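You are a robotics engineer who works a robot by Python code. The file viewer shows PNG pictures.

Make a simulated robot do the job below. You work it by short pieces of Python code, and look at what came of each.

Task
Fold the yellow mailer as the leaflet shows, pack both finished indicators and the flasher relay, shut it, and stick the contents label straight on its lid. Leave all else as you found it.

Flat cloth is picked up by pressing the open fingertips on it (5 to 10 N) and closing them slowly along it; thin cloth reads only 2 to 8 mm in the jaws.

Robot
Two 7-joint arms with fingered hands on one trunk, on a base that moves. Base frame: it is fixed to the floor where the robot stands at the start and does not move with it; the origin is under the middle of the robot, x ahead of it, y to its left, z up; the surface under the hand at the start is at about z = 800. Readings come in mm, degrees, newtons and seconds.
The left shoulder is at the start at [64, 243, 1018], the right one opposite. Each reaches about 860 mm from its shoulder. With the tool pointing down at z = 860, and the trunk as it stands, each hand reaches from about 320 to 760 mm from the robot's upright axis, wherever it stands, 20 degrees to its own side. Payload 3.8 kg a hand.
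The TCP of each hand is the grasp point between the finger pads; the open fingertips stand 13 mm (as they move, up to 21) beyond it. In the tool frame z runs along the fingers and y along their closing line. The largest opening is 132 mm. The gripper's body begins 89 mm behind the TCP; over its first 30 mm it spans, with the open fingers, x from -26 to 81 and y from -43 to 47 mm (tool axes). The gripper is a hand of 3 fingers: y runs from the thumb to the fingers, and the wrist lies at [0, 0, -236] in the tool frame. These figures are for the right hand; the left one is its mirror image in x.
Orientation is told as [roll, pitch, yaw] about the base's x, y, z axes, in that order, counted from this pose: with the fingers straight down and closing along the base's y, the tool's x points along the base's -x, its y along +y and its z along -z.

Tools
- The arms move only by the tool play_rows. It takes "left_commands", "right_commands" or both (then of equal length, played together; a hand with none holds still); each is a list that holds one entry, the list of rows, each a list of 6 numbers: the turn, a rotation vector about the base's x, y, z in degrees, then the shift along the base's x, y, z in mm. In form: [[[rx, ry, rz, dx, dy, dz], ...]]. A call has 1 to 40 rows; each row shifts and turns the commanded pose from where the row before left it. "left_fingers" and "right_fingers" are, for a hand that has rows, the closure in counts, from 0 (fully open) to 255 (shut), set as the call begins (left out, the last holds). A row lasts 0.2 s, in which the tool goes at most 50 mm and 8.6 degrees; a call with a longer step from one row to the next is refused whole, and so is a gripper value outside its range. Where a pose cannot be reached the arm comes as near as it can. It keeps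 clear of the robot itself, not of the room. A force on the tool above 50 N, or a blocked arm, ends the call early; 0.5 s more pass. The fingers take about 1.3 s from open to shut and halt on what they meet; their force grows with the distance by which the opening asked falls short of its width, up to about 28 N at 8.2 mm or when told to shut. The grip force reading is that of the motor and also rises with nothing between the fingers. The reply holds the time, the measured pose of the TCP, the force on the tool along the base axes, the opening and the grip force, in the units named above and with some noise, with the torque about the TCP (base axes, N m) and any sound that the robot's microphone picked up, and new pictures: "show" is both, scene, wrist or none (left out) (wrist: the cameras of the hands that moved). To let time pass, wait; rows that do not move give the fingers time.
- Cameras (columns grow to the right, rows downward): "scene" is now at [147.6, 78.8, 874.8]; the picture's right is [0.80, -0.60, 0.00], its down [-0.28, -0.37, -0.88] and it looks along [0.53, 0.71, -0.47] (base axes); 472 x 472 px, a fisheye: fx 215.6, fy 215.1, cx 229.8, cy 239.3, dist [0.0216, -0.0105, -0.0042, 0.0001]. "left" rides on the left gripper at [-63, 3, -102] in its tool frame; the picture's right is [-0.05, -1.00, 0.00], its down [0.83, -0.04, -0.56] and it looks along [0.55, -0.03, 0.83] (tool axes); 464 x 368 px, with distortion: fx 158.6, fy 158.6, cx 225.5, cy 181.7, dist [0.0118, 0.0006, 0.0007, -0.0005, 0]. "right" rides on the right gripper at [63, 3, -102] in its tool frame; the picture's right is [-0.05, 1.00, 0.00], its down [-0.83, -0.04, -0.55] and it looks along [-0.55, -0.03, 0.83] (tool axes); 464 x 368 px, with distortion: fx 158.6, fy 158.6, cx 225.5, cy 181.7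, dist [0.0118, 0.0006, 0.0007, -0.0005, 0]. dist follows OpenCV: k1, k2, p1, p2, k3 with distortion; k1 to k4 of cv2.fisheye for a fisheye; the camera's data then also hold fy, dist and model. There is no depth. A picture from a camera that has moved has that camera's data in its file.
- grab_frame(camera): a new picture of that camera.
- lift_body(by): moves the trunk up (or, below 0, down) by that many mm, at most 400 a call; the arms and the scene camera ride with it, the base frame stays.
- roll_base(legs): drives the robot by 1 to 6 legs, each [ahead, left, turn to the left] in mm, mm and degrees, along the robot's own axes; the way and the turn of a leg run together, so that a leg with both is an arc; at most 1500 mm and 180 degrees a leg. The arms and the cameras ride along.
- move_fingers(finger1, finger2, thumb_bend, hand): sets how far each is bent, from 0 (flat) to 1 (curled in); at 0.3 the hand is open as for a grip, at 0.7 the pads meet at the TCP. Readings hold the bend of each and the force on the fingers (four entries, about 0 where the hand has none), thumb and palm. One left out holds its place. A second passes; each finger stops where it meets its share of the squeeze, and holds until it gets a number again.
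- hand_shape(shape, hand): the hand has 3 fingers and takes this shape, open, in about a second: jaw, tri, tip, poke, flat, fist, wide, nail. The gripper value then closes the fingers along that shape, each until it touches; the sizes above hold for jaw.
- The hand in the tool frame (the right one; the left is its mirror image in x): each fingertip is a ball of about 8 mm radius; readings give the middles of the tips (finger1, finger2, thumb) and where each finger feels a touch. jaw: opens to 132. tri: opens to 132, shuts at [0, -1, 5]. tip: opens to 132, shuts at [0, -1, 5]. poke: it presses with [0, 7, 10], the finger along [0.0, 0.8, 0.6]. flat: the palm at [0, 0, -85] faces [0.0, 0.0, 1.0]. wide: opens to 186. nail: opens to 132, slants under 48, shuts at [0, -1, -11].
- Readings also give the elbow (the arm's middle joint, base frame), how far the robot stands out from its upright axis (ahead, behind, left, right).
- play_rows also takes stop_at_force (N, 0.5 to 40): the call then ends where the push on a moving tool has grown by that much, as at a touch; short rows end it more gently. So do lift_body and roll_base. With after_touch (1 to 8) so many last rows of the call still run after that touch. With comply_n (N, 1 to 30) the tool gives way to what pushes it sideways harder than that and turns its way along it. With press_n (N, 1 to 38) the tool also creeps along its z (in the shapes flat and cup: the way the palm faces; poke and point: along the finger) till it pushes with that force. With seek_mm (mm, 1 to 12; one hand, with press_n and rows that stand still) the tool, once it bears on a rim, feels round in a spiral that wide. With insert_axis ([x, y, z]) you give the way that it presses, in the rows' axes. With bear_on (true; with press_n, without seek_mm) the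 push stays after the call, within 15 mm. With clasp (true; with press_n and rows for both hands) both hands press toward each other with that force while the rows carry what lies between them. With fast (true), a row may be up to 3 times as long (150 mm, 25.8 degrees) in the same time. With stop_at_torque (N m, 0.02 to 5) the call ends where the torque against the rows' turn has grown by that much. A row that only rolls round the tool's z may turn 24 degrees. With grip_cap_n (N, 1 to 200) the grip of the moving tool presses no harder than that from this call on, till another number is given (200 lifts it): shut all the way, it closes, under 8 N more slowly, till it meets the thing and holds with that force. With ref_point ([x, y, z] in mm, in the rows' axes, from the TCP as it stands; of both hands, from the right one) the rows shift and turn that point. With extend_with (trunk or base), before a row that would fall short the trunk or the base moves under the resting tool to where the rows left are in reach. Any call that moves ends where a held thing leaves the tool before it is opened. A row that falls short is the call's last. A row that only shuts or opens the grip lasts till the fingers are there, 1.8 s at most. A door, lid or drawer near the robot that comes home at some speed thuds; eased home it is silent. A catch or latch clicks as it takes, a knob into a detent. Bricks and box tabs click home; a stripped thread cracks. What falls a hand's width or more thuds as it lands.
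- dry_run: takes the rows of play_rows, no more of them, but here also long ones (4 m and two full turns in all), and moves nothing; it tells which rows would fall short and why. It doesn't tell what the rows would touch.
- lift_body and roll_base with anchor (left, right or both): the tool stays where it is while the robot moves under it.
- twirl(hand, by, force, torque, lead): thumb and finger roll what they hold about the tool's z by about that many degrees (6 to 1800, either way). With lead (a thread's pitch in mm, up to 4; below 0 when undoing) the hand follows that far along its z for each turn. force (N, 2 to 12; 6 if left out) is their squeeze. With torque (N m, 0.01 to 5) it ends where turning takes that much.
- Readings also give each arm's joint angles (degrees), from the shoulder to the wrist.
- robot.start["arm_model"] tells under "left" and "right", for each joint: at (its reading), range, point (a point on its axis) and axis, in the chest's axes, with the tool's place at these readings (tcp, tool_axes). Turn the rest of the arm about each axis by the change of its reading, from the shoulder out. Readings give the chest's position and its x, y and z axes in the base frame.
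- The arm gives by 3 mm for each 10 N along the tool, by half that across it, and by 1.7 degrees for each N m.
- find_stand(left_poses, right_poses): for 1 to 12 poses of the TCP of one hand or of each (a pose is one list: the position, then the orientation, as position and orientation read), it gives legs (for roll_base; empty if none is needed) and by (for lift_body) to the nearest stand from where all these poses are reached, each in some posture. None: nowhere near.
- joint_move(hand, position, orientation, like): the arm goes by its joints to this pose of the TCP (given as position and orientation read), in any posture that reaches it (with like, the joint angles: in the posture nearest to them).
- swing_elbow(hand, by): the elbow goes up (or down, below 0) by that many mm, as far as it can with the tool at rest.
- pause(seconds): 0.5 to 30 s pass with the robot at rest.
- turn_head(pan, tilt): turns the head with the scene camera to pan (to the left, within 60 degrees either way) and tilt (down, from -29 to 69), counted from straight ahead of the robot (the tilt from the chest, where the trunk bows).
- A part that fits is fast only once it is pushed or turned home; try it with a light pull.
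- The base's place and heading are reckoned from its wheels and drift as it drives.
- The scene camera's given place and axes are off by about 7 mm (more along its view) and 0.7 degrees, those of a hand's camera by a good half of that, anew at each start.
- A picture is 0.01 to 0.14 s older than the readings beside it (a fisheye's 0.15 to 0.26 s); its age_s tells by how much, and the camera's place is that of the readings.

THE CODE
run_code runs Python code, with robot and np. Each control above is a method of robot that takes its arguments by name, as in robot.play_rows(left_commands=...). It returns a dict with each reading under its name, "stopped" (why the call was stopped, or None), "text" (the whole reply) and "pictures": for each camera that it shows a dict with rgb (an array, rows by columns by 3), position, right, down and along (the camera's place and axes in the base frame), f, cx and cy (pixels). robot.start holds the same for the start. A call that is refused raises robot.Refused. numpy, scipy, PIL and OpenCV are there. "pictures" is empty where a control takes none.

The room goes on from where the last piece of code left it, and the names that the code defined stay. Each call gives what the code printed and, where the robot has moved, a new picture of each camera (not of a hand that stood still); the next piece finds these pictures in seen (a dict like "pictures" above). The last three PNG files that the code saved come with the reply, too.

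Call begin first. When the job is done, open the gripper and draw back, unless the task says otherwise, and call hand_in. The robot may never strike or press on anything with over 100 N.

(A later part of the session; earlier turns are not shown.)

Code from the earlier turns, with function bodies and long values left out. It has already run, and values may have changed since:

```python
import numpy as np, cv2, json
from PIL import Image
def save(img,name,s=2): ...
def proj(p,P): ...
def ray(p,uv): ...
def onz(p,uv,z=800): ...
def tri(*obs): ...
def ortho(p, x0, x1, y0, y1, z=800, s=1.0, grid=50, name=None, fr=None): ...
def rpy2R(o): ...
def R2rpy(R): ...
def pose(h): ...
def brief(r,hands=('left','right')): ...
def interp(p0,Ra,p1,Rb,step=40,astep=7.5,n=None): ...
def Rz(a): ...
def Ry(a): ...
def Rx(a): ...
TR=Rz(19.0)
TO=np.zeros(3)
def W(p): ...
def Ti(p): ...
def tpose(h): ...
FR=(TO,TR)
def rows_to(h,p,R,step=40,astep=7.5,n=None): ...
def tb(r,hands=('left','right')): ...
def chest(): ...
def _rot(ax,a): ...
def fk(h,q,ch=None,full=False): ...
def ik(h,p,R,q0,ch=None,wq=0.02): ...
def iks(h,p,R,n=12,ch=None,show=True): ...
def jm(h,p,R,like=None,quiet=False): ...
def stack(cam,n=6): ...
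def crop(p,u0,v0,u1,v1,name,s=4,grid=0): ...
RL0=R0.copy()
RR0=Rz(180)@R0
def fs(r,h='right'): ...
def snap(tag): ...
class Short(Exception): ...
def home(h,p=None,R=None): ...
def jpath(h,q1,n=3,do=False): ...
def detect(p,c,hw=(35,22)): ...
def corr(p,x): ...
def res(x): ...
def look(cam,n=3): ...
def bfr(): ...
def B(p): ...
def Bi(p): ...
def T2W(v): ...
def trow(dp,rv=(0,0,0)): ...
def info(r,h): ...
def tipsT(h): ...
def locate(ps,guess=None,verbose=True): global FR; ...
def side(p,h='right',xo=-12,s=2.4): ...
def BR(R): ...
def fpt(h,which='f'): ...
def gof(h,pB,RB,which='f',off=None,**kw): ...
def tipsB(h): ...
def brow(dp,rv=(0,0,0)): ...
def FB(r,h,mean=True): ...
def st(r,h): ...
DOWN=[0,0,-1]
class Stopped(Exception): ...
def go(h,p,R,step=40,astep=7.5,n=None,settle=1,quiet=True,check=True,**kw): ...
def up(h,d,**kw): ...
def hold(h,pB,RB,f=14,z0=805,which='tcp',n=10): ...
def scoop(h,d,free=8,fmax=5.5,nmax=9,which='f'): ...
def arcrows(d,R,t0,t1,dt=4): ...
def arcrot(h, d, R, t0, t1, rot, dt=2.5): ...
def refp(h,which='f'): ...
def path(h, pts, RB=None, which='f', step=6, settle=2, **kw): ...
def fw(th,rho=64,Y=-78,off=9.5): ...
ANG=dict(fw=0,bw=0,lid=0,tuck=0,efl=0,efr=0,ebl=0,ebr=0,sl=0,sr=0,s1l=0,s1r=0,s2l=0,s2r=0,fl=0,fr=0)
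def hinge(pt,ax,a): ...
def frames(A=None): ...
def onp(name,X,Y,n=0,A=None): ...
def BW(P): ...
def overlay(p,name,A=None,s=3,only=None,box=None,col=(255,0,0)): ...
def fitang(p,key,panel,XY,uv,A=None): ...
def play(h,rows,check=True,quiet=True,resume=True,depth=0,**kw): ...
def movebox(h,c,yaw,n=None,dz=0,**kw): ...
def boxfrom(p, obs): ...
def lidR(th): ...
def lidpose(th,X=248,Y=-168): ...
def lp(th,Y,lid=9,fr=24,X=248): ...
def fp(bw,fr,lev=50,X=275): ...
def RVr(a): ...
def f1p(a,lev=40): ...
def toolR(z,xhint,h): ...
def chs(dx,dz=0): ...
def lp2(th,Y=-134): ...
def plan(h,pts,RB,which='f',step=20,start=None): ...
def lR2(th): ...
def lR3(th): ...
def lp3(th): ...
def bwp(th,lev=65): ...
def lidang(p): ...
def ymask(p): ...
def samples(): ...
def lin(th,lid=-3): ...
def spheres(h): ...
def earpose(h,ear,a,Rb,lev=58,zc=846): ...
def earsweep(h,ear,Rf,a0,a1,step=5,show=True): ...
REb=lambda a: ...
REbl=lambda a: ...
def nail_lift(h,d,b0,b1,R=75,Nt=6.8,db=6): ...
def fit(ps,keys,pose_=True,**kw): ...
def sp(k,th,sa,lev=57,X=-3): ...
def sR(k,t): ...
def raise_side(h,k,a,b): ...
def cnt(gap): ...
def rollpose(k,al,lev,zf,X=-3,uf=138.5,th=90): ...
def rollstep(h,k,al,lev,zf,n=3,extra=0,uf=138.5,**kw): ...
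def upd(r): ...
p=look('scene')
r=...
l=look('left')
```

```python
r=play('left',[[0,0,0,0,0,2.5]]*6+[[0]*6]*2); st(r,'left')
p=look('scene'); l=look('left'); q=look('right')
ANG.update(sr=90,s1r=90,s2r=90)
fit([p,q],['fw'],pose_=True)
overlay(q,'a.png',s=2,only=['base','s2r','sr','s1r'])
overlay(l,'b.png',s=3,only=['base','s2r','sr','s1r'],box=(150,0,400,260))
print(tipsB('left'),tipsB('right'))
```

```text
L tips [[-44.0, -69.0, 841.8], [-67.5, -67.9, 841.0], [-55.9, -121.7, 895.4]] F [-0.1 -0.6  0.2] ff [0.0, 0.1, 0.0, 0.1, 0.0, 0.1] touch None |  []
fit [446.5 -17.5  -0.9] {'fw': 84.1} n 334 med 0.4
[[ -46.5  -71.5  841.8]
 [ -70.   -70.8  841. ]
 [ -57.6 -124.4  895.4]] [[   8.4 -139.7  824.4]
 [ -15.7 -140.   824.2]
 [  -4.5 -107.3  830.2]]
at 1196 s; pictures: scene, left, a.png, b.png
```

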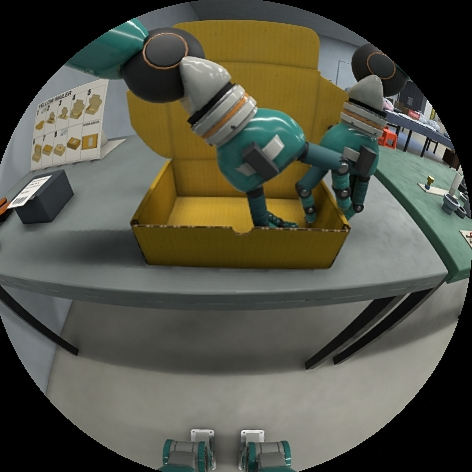

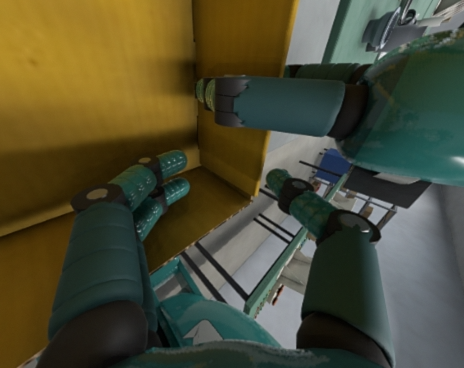

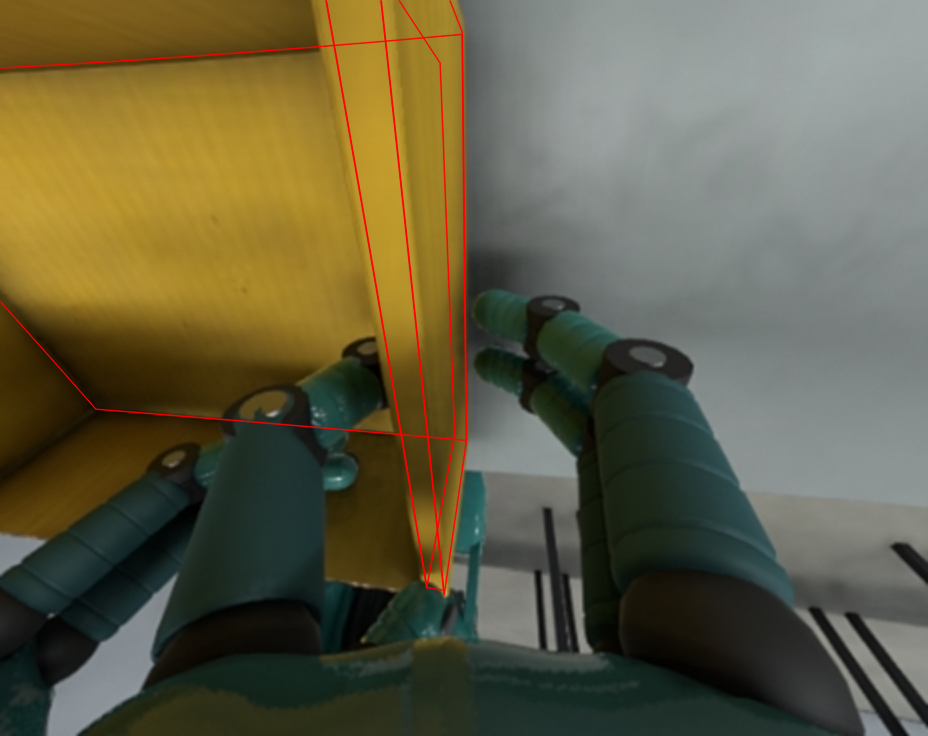

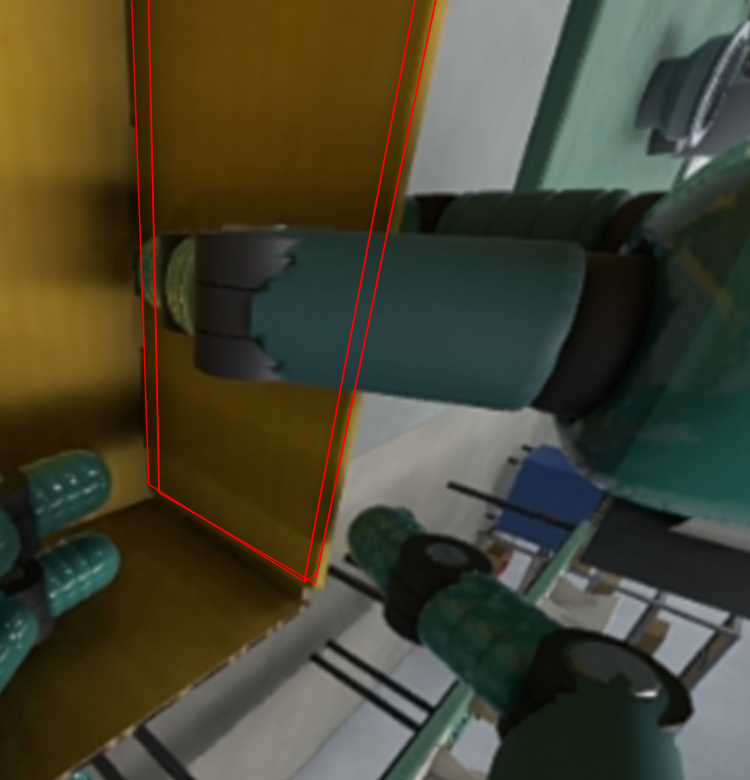

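```python
r=play('left',[brow([4,3.0,0])]+[[0]*6]*2); st(r,'left')
r=play('left',[[0,0,0,0,0,-1]]*12,stop_at_force=1.5); st(r,'left')
for f in (6,12,17,22):
    r=play('left',[[0]*6]*6,press_n=f,insert_axis=DOWN); st(r,'left')
    if 'click' in r['text']: break
st(r,'right')
```

```text
L tips [[-42.2, -68.3, 842.9], [-65.7, -67.5, 842.1], [-53.2, -121.2, 896.5]] F [-0.2 -0.3 -0.4] ff [0.0, 0.0, 0.0, 0.1, 0.0, 0.1] touch None |  []
L tips [[-42.3, -68.1, 836.2], [-65.9, -67.3, 835.4], [-52.4, -121.4, 891.5]] F [0.2 0.2 1.6] ff [0.1, 0.0, 0.0, 0.1, 1.7, 0.1] touch [None, None, [0.5, -33.8, 10.2]] | stopped in row 9 (left hand): the force  []
L tips [[-42.3, -69.5, 834.2], [-65.8, -68.8, 833.4], [-52.4, -122.5, 889.9]] F [-0.1  0.7  4.2] ff [0.0, 0.0, 0.0, 0.0, 4.7, 0.0] touch [None, None, [0.7, -35.0, 8.1]] |  []
  >> heard: click, click
SOUND: heard: click, click
L tips [[-41.7, -70.6, 832.3], [-65.2, -69.9, 831.4], [-51.9, -122.9, 888.6]] F [0.2 0.7 9.9] ff [0.0, 0.0, 0.0, 0.0, 11.5, 0.1] touch [None, None, [0.5, -35.5, 7.3]] |  ['heard: click, click']
R tips [[7.6, -139.5, 823.8], [-16.5, -139.8, 823.6], [-5.5, -108.2, 828.3]] F [ 0.  0. -0.] ff [0.0, 0.1, 0.1, 0.0, 0.1, 0.0] touch None |  ['heard: click, click']
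at 1203 s; pictures: scene, left
```

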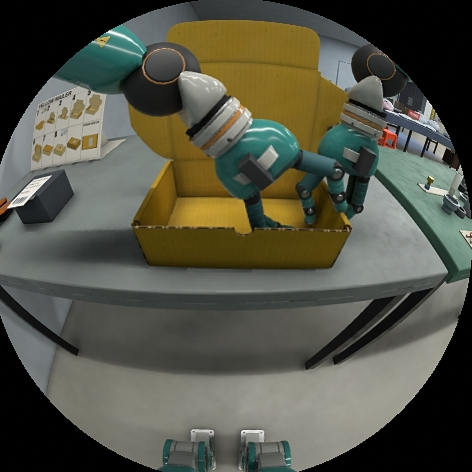

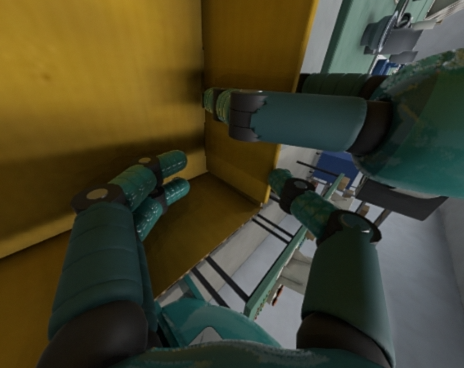

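```python
r=play('left',[[0,0,0,0,0,3]]*5+[[0,0,0,0,0,10]]*2+[[0]*6]); 
r=path('left',[[-45,-30,960]],[sR('l',30)],which='t',step=15)
r=path('left',[[-15,150,985]],RL0,which='tcp',step=25)
r=play('right',[[0]*6]*3,right_fingers=170)
r=play('right',[[0,0,0,0,0,14]]*7+[[0]*6]); st(r,'right')
r=path('right',[[-20,-60,960]],RR0,which='tcp',step=25)
p=look('scene'); l=look('left'); q=look('right')
fit([p,l,q],['fw','bw','lid','fl','fr','tuck'],pose_=True)
overlay(p,'a.png',s=3,box=(60,0,472,300)); overlay(q,'b.png',s=2,only=['base','fw','sl','sr','s2l','s2r'])
```

```text
R tips [[8.6, -153.4, 919.1], [-14.9, -155.0, 919.0], [-5.3, -94.2, 927.9]] F [ 0.6 -0.2  0.4] ff [0.0, 0.0, 0.0, 0.0, 0.1, 0.0] touch None |  []
fit [446.1 -16.7  -0.7] {'fw': 85.8, 'bw': 91.7, 'lid': -7.5, 'fl': -2.0, 'fr': -13.4, 'tuck': 5.2} n 518 med 0.43
at 1213 s; pictures: scene, right, left, a.png, b.png
```

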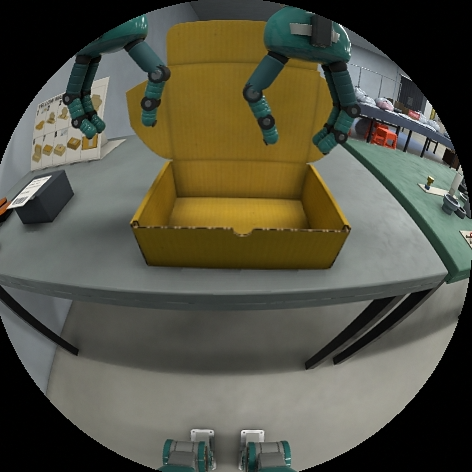

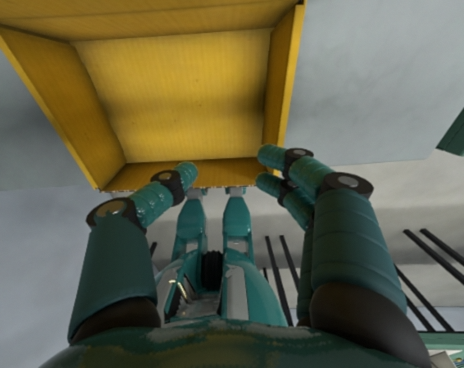

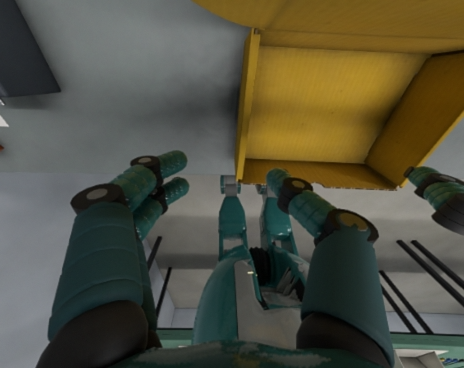

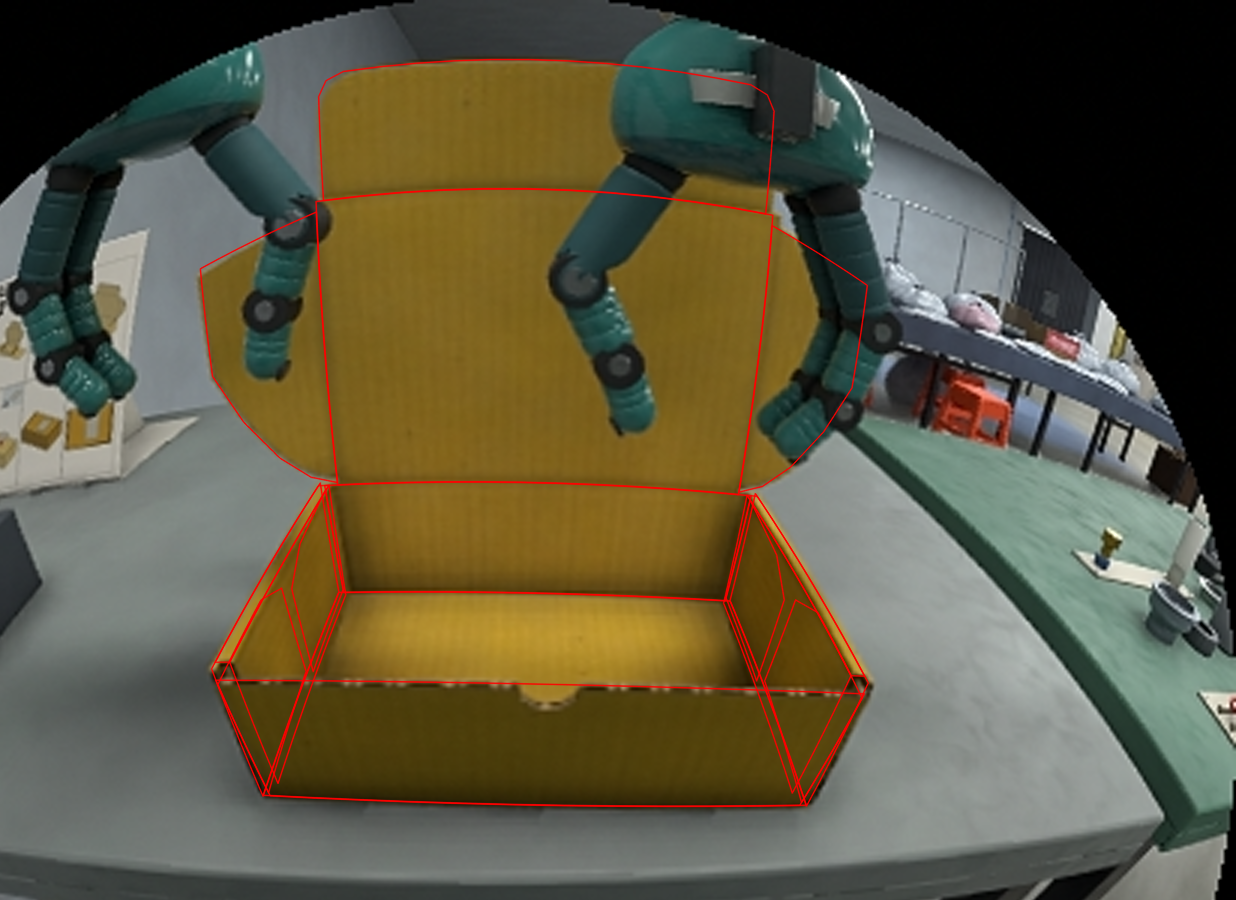

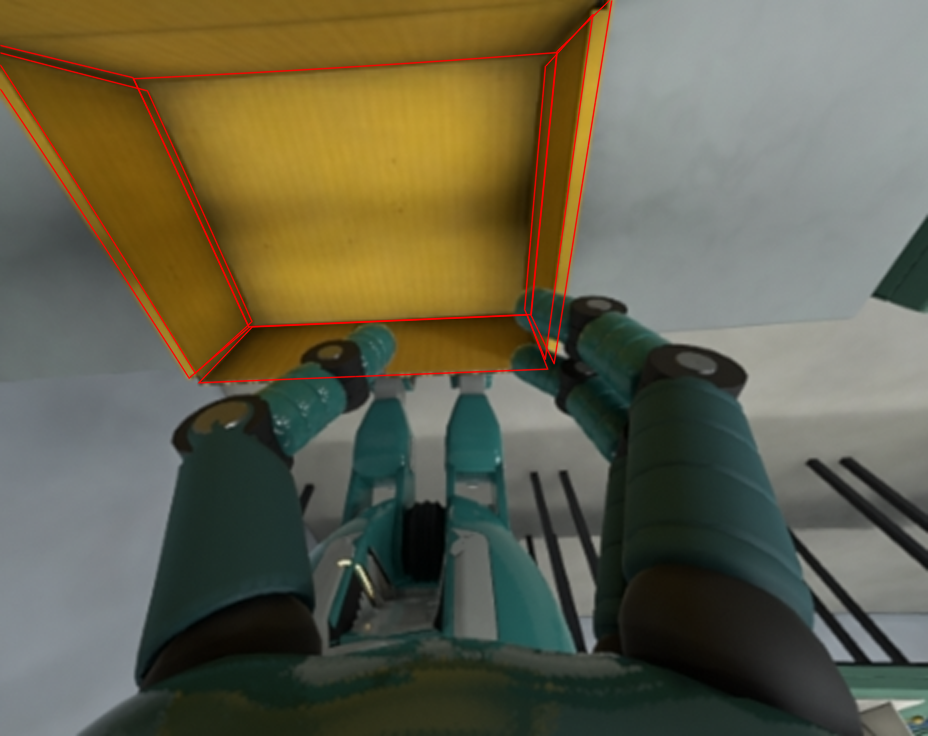

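```python
ANG.update(bw=88.5,lid=-3.5,fl=0,fr=-4,tuck=0)
r=path('right',[[-40,-200,1000]],RR0,which='tcp',step=30)
r=go('left',[400,330,1000],RL0,step=30); tb(r)
r=upd(robot.turn_head(pan=45,tilt=40))
p=look('scene'); save(p,'a.png') if False else Image.fromarray(cv2.resize(p['rgb'],None,fx=2.5,fy=2.5,interpolation=cv2.INTER_CUBIC)).save('a.png')
print(r['robot x, y, heading'],r['stands out'],r['left_elbow'])
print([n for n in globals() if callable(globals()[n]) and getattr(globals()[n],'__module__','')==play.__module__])
```

```text
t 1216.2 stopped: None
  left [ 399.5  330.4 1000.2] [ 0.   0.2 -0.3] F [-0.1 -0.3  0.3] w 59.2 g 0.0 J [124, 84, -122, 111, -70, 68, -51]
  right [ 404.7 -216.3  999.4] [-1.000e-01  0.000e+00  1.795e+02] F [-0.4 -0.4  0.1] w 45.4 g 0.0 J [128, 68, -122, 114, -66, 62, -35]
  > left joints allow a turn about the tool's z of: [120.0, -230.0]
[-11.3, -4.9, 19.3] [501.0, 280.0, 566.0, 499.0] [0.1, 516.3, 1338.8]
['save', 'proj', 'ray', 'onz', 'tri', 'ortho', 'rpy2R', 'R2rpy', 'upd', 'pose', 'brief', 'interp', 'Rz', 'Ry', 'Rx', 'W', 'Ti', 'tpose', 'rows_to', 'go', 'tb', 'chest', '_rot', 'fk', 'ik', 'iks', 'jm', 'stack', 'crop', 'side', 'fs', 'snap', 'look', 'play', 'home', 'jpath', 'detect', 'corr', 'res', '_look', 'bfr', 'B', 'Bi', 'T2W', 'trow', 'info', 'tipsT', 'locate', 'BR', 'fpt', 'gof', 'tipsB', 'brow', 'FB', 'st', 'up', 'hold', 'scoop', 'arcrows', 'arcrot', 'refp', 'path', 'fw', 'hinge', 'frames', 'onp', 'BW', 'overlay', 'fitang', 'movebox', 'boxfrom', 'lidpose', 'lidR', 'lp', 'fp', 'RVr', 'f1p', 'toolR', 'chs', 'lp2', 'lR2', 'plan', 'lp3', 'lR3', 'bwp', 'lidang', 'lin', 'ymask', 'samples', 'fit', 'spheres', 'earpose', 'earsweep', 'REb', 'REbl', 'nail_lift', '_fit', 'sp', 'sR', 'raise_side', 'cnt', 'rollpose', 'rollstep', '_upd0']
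at 1218 s; pictures: scene, right, left, a.png
```

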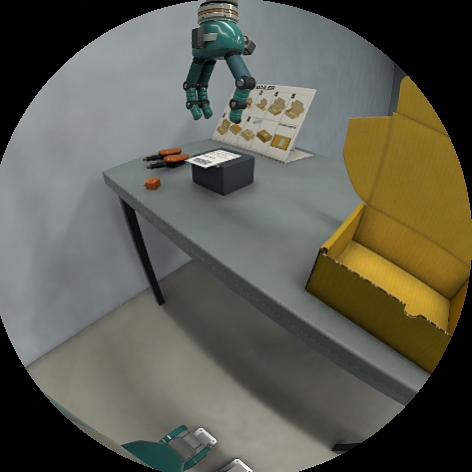

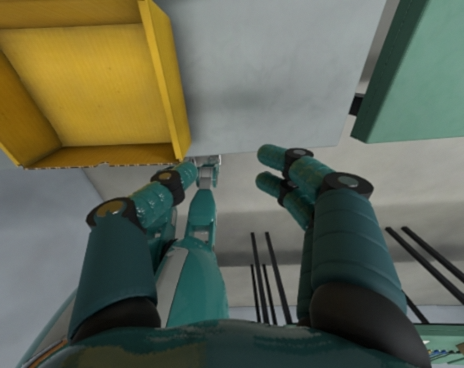

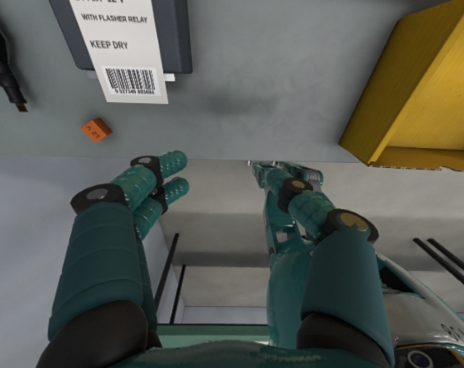

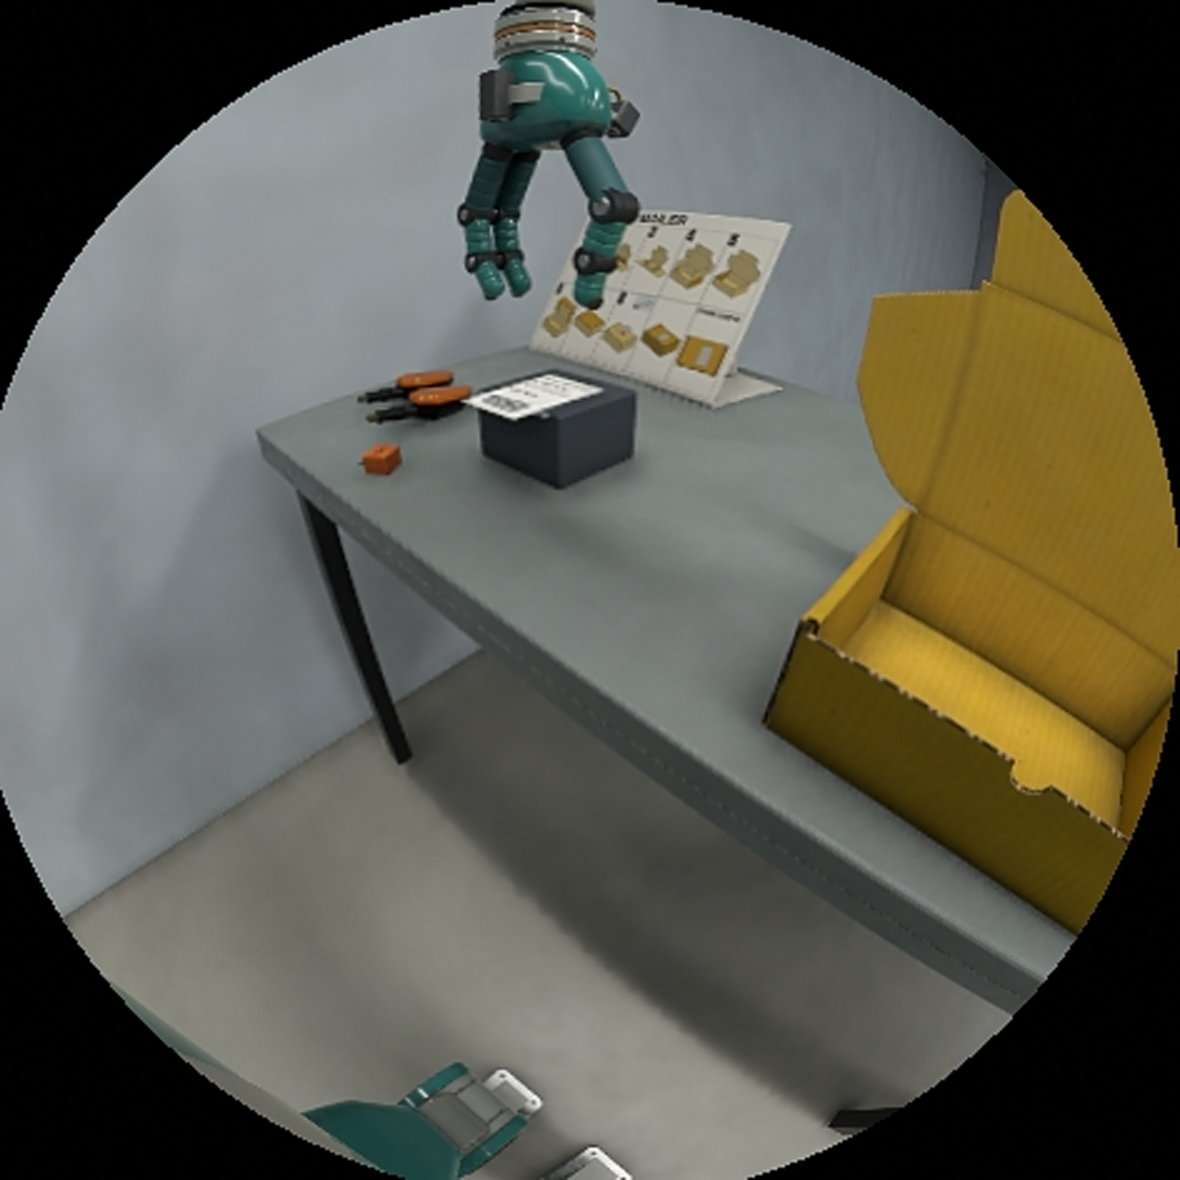

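```python
for uv in [(65,915),(250,797),(480,650)]:
    print(Ti(onz(p,np.array(uv)/2.5,0)).round())
print(Ti(onz(p,np.array((403,763))/2.5,0)).round(),Ti(onz(p,np.array((257,432))/2.5,800)).round())
def ps(pT,R): return [float(a) for a in W(pT)]+[float(a) for a in R2rpy(TR@R)]
print(robot.find_stand(left_poses=[ps([500,660,820],RL0),ps([530,755,820],RL0),ps([500,700,960],RL0)])['text'])
print(robot.find_stand(left_poses=[ps([500,660,820],RL0),ps([530,755,820],RL0),ps([446,0,830],Rz(-90)@RL0)])['text'])
```

```text
[-649.  944.    0.]
[-13. 953.   0.]
[702. 969.   0.]
[343. 797.   0.] [300. 833. 800.]
legs: [[150.0, 150.0, 0.0]]
by: -100.0
legs: [[150.0, 150.0, 0.0]]
by: -100.0
at 1218 s; pictures: scene
```

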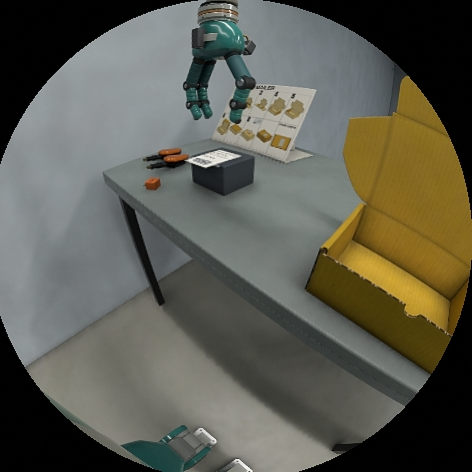

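```python
r=play('left',[[0]*6]*2,left_fingers=0)
r=upd(robot.roll_base(legs=[[30,300,0]])); tb(r); print(r['robot x, y, heading'],r['stands out'],Ti(r['left_elbow']))
r=upd(robot.turn_head(pan=20,tilt=45))
r=go('left',[480,700,950],RL0,step=30); tb(r,('left',)); print(Ti(r['left_elbow']))
l=look('left'); p=look('scene')
Image.fromarray(cv2.resize(l['rgb'],None,fx=2.5,fy=2.5,interpolation=cv2.INTER_CUBIC)).save('a.png')
print(FR)
_=ortho(l,330,640,520,850,z=818,s=3,name='b.png',fr=(TO,TR))
```

```text
t 1222.5 stopped: None
  left [428.6 629.6 999.6] [ 0.1  0.3 -0.4] F [-0.7  0.   0. ] w 130.9 g 0.0 J [124, 84, -122, 111, -70, 68, -51]
  right [ 431.9   82.9 1000.7] [-1.000e-01  0.000e+00  1.794e+02] F [-0.1 -0.3  0.6] w 45.4 g 0.0 J [128, 68, -122, 114, -66, 62, -35]
[-81.8, 291.0, 19.2] [501.0, 280.0, 565.0, 500.0] [ 196.64038128  788.85827653 1337.8       ]
t 1225.2 stopped: None
  left [478.6 701.1 949. ] [-0.1  0.   0.2] F [ 0.3 -0.1 -0.4] w 130.9 g 0.1 J [113, 81, -122, 94, -68, 64, -66]
  > left joints allow a turn about the tool's z of: [110.0, -240.0]
[ 218.56119603  786.17538984 1309.        ]
(array([0., 0., 0.]), array([[ 0.94551858, -0.32556815,  0.        ],
       [ 0.32556815,  0.94551858,  0.        ],
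       [ 0.        ,  0.        ,  1.        ]]))
at 1225 s; pictures: scene, right, left, a.png, b.png
```

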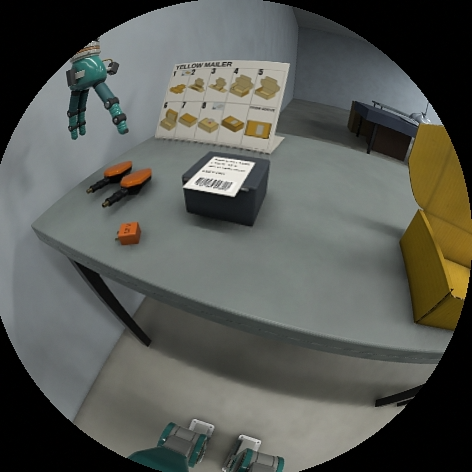

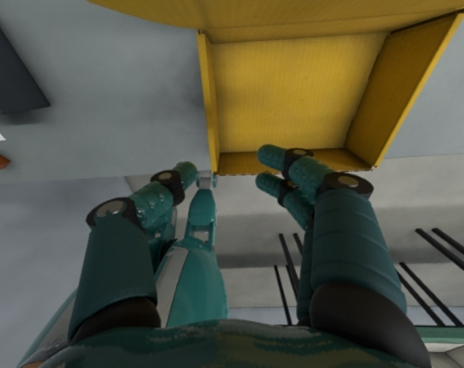

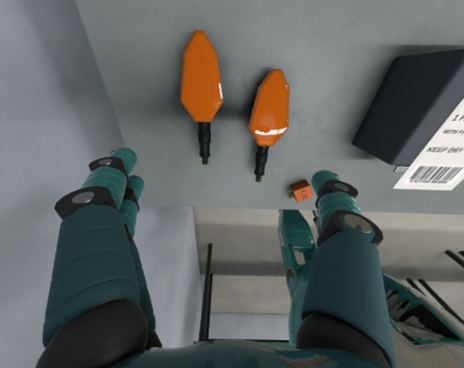

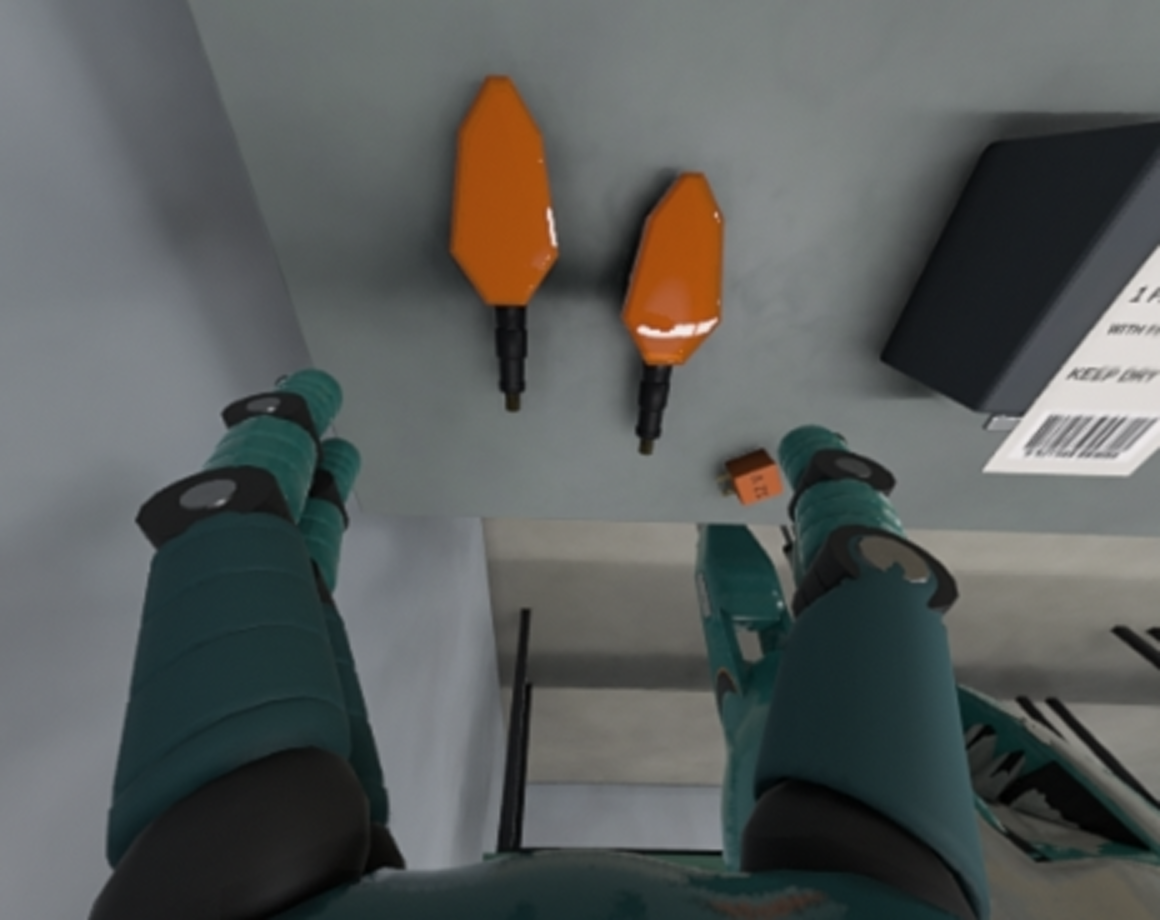

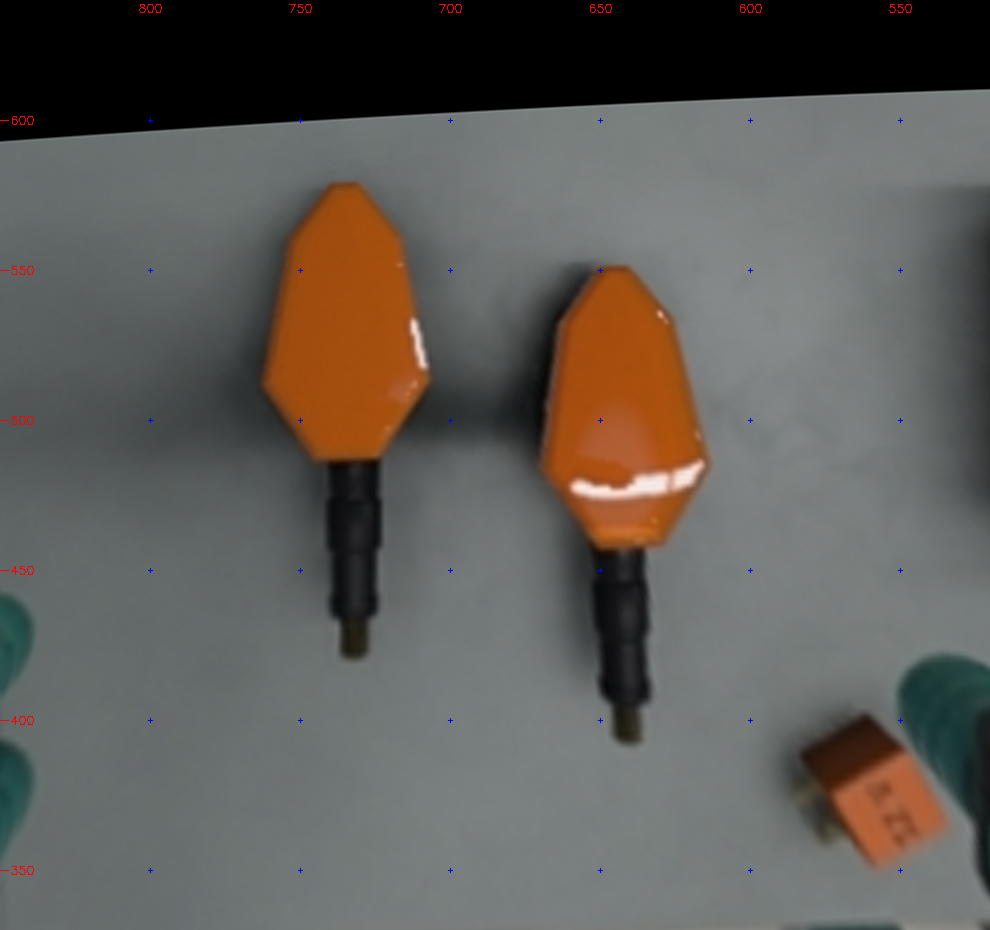

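```python
l1=l; p1=p
r=go('left',[440,560,935],Rz(0)@RL0,step=30); tb(r,('left',))
l2=look('left')
Image.fromarray(cv2.resize(l2['rgb'][0:200,60:300],None,fx=5,fy=5,interpolation=cv2.INTER_CUBIC)).save('a.png')
Image.fromarray(cv2.resize(p1['rgb'][150:255,75:165],None,fx=10,fy=10,interpolation=cv2.INTER_CUBIC)).save('b.png')
```

```text
t 1226.7 stopped: None
  left [441.1 558.4 934.9] [ 0.3 -0.1 -0.3] F [-0.1  0.1 -0.2] w 130.9 g 0.0 J [119, 70, -123, 112, -74, 57, -38]
  > left joints allow a turn about the tool's z of: [130.0, -220.0]
at 1227 s; pictures: scene, left, a.png, b.png
```

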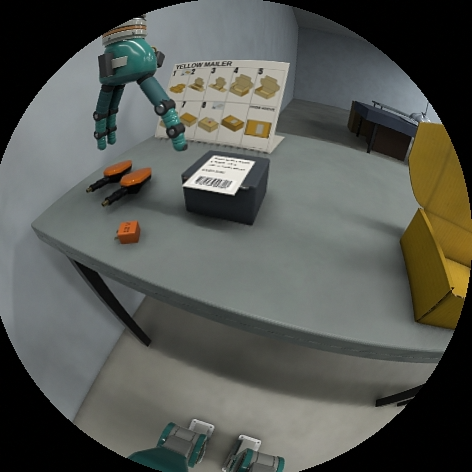

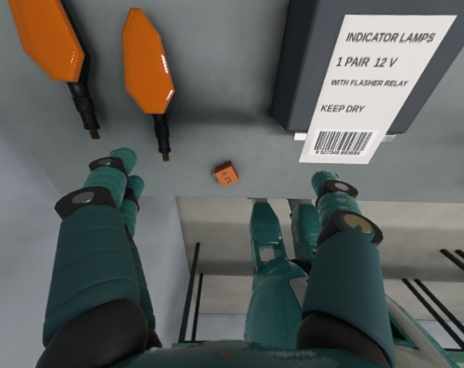

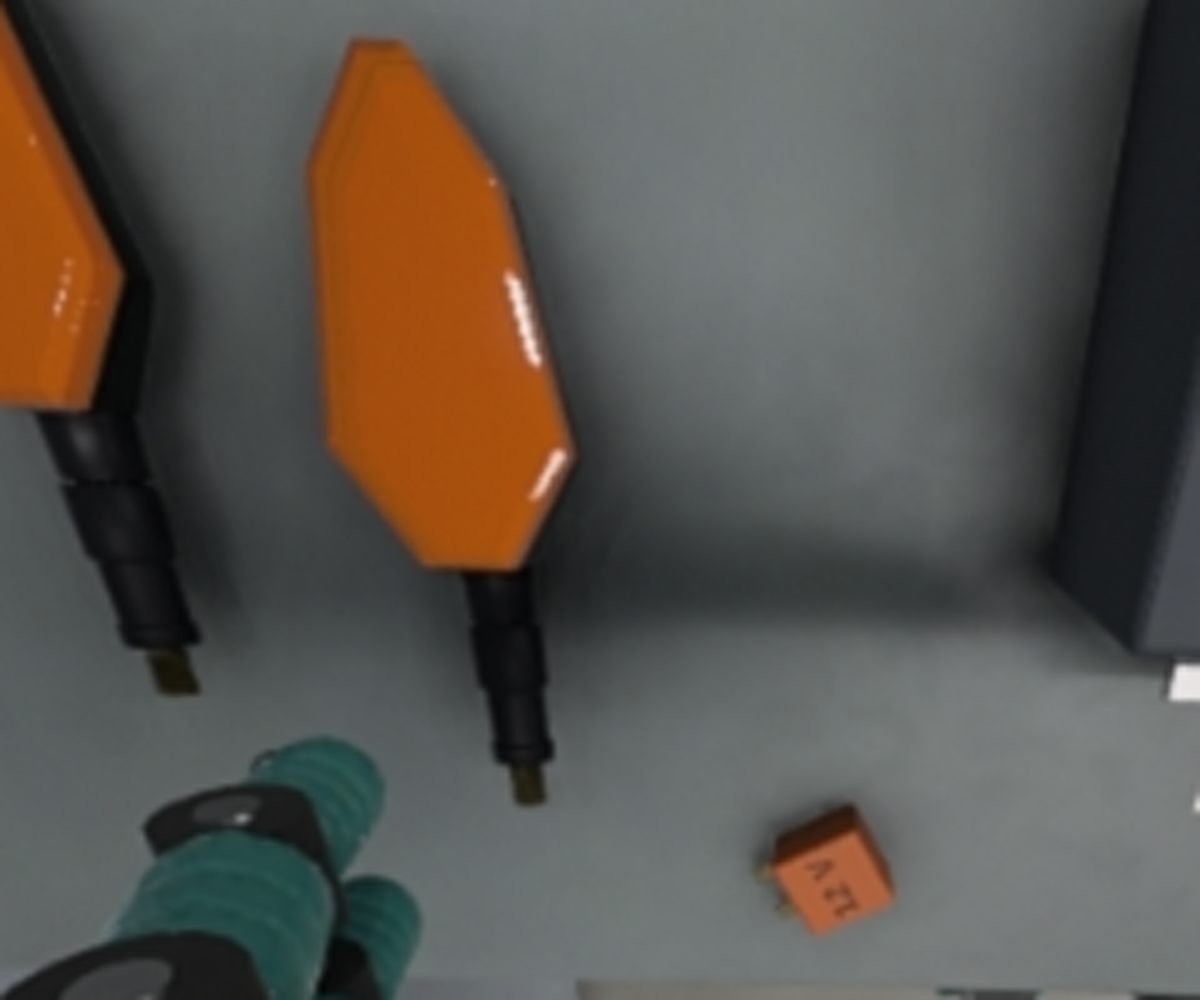

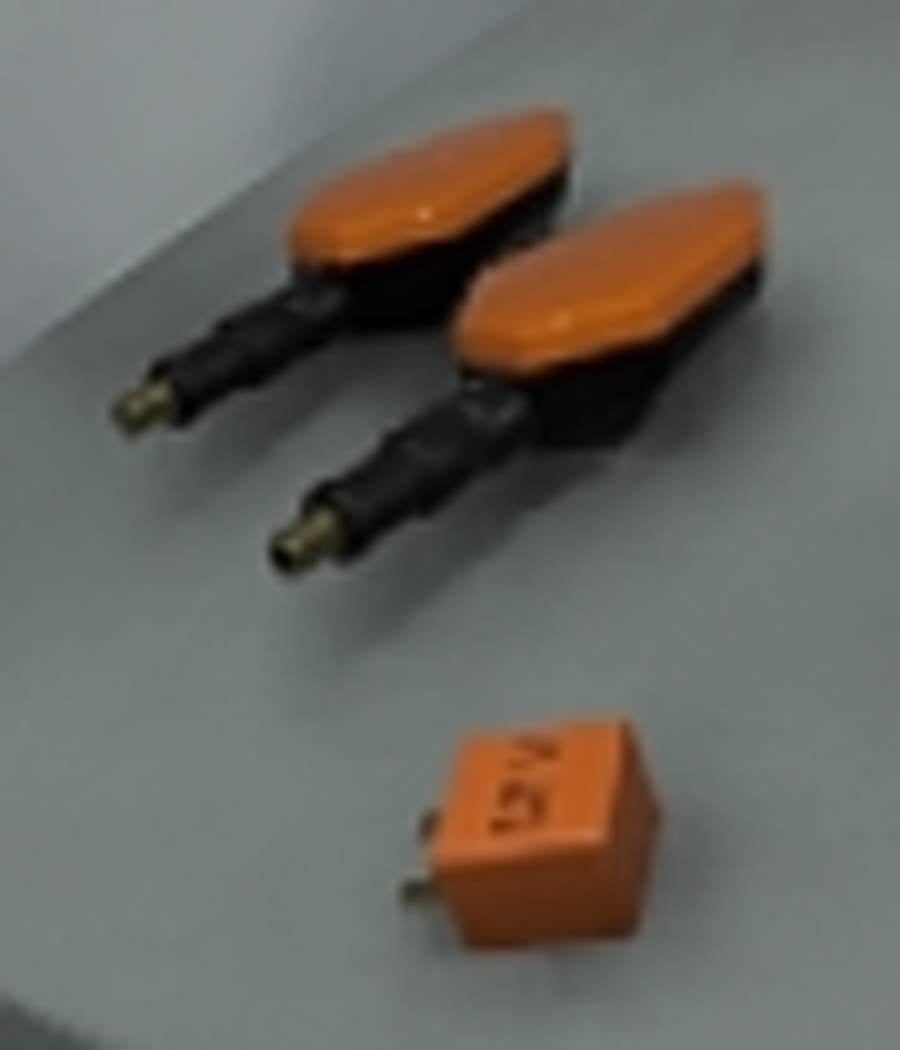

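```python
def u1(x,y): return ((x+.5)/2.5-.5,(y+.5)/2.5-.5)
def u2(x,y): return ((x+.5)/5-.5+60,(y+.5)/5-.5)
pairs={'tip':((692,174),(377,41)),'wideL':((622,318),(328,445)),'wideR':((722,320),(577,455)),'neckL':((643,364),(424,566)),'neckR':((683,364),(518,568)),
 'midL':((647,215),(307,180)),'midR':((724,218),(505,182)),'stem':((646,453),(531,803)),'nut':((647,437),(524,760)),
 'B wideR':((558,255),(124,272)),'B neckR':((525,304),(92,408)),'B stem':((513,409),(179,693)),
 'rel1':((727,473),(773,862)),'rel2':((776,462),(852,820)),'rel3':((783,492),(894,899)),'rel4':((746,504),(819,935))}
for n,(a,b) in pairs.items():
    X,e=tri((l1,u1(*a)),(l2,u2(*b))); print(n,Ti(X).round(1),e[0])
```

```text
tip [550.8 647.5 826.2] [ 0.1 -0.3]
wideL [487.6 671.7 834.4] [-0.   0.1]
wideR [488.6 618.4 832.1] [-0.1  0.3]
neckL [463.7 656.6 835. ] [ 0.  -0.1]
neckR [464.8 634.5 835.2] [-0.   0.1]
midL [532.6 665.6 827. ] [-0.4  1.1]
midR [534.  628.1 825.1] [-0.2  0.4]
stem [401.  643.4 830.1] [-0.   0.1]
nut [412.6 644.3 828. ] [ 0.  -0.2]
B wideR [514.9 706.6 828.4] [ 0.1 -0.3]
B neckR [491.  722.8 830.1] [ 0.  -0.2]
B stem [428.1 730.3 829.7] [-0.   0.1]
rel1 [374.1 575.5 811.1] [-0.1  0.3]
rel2 [395.5 551.5 823.2] [ 0.1 -0.4]
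rel3 [367.9 536.1 821.7] [ 0. -0.]
rel4 [354.3 559.4 822.4] [-0.1  0.5]
at 1227 s; pictures: none, as the robot has not moved
```

```python
h='left'
r=play(h,[[0]*6]*2,left_fingers=118)
RA=Rz(1.5)@RL0
r=go(h,[529,733.5,935],RA,step=30)
r=go(h,[529,733.5,865],RA,step=20,settle=2); tb(r,(h,)); print(Ti(r['left_elbow']))
l=look('left'); _=ortho(l,420,620,640,830,z=830,s=4,name='a.png',fr=(TO,TR)); print(tipsT(h).round(1))
```

```text
t 1232.2 stopped: None
  left [529.7 731.9 866.6] [-0.1  0.2  1.3] F [-0.1 -0.1  0.2] w 70.8 g 0.1 J [98, 69, -119, 74, -62, 57, -77]
  > left joints allow a turn about the tool's z of: [100.0, -260.0]
[ 273.89685702  759.82421106 1252.9       ]
[[541.3 774.7 861.7]
 [517.7 773.9 861.9]
 [531.7 688.3 863.4]]
at 1232 s; pictures: scene, left, a.png
```

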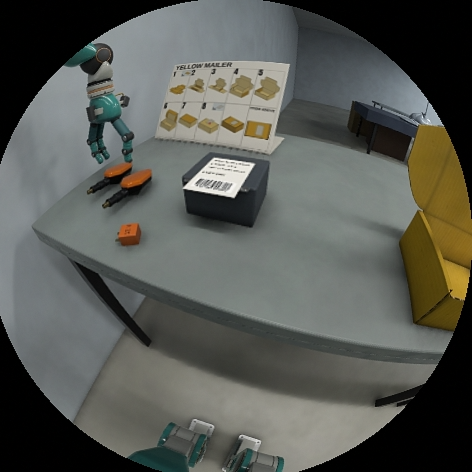

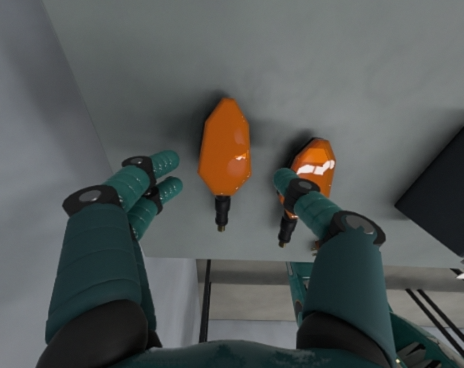

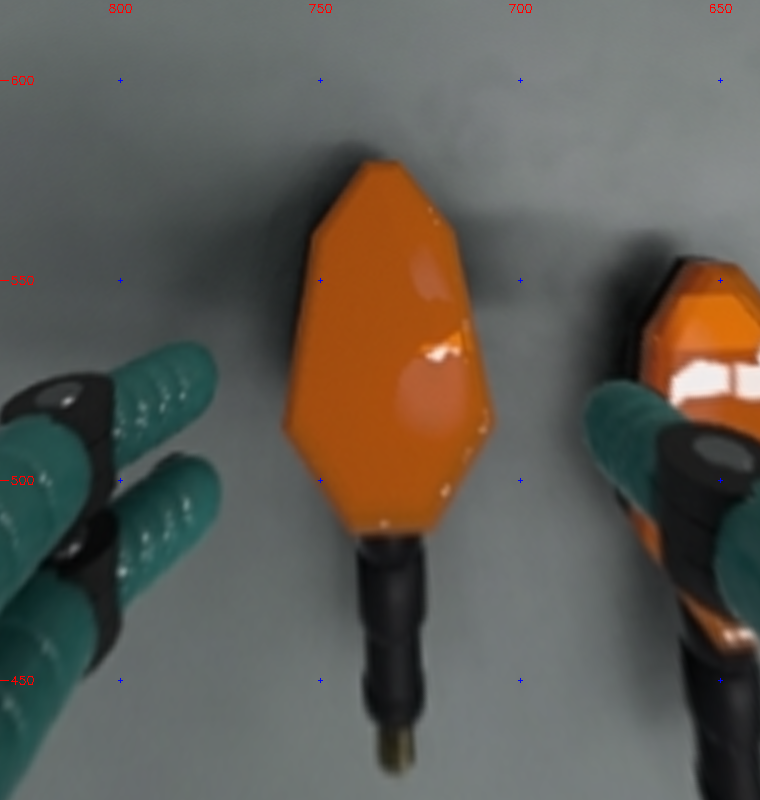

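```python
r=go(h,[528.5,733.5,825],RA,step=6,settle=1,stop_at_force=3); tb(r,(h,))
r=play(h,[[0]*6]*6,left_fingers=255,grip_cap_n=12); fs(r,h); print(r['left_touch']); tb(r,(h,))
r=play(h,[[0,0,0,0,0,5]]*4+[[0]*6]*3,resume=False); fs(r,h); print(r['left_mean force'],r['left_torque'])
```

```text
t 1234.2 stopped: None
  left [528.5 734.4 823.7] [-0.1  0.2  1.3] F [0.2 0.6 0.5] w 70.8 g 0.1 J [92, 66, -118, 71, -62, 54, -78]
  > left joints allow a turn about the tool's z of: [100.0, -260.0]
jaw [[-12.2, 27.5, 4.2], [12.1, 31.6, 4.6], [-0.8, -28.4, 4.2]] [0.58, 0.56, 0.57] [5.0, 6.0, 0.0, 0.0, 10.9, 0.0] 41.5 11.9 None
[[-10.5, 21.2, 4.8], [12.9, 25.3, 4.8], [1.1, -22.7, 4.4]]
t 1236.4 stopped: None
  left [528.3 734.5 823.7] [0.  0.2 1.3] F [-1.1  0.9 -0.7] w 41.5 g 11.9 J [92, 66, -118, 71, -62, 54, -78]
  > left joints allow a turn about the tool's z of: [100.0, -260.0]
jaw [[-12.2, 27.5, 4.2], [12.1, 31.6, 4.6], [0.6, -29.8, 4.1]] [0.59, 0.56, 0.57] [4.9, 5.9, 0.0, 0.1, 11.0, 0.0] 41.7 11.8 None
[0.1, -0.08, -0.78] [0.01, -0.02, 0.0]
at 1238 s; pictures: scene, left
```

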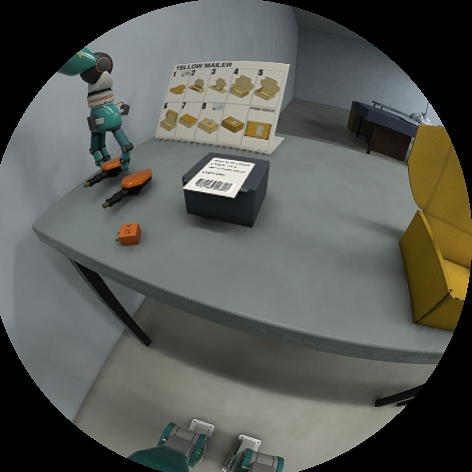

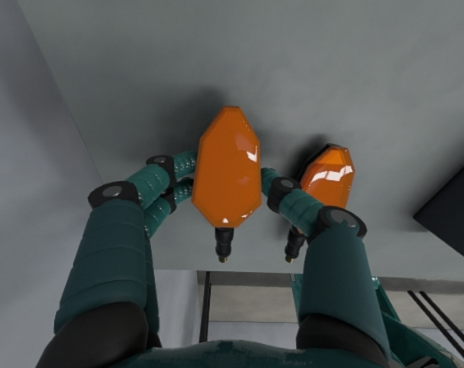

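```python
r=go(h,[520,720,960],RA,step=25)
r=go(h,[450,560,975],RL0,step=25)
r=go('right',[400,0,1000],RR0,step=30)
r=upd(robot.roll_base(legs=[[0,-270,0]])); print(r['robot x, y, heading'],r['stopped'])
r=upd(robot.turn_head(pan=0,tilt=45)); fs(r,h)
p=look('scene'); q=look('right'); fit([p,q],[],pose_=True); overlay(p,'a.png',s=2)
rows=plan(h,[[0,100,960],[12,-5,930],[12,-5,826]],[Rz(-50)@RL0,Rz(-90)@RL0,Rz(-90)@RL0],which='tcp')
print(robot.dry_run(left_commands=[rows])['text'])
```

```text
[5.4, 38.0, 19.0] None
jaw [[-12.2, 27.5, 4.2], [12.3, 29.8, 4.7], [0.6, -29.8, 4.1]] [0.59, 0.57, 0.57] [4.1, 7.1, 0.0, 0.0, 11.3, 0.0] 42.0 12.0 None
fit [443.2 -17.7  -1.1] {} n 428 med 0.38
every row is in reach
left fingertips at the last pose, as now bent (base frame): [[467.0, 124.0, 821.0], [463.0, 147.0, 821.0], [409.0, 118.0, 822.0]]
at 1248 s; pictures: scene, right, left, a.png
```

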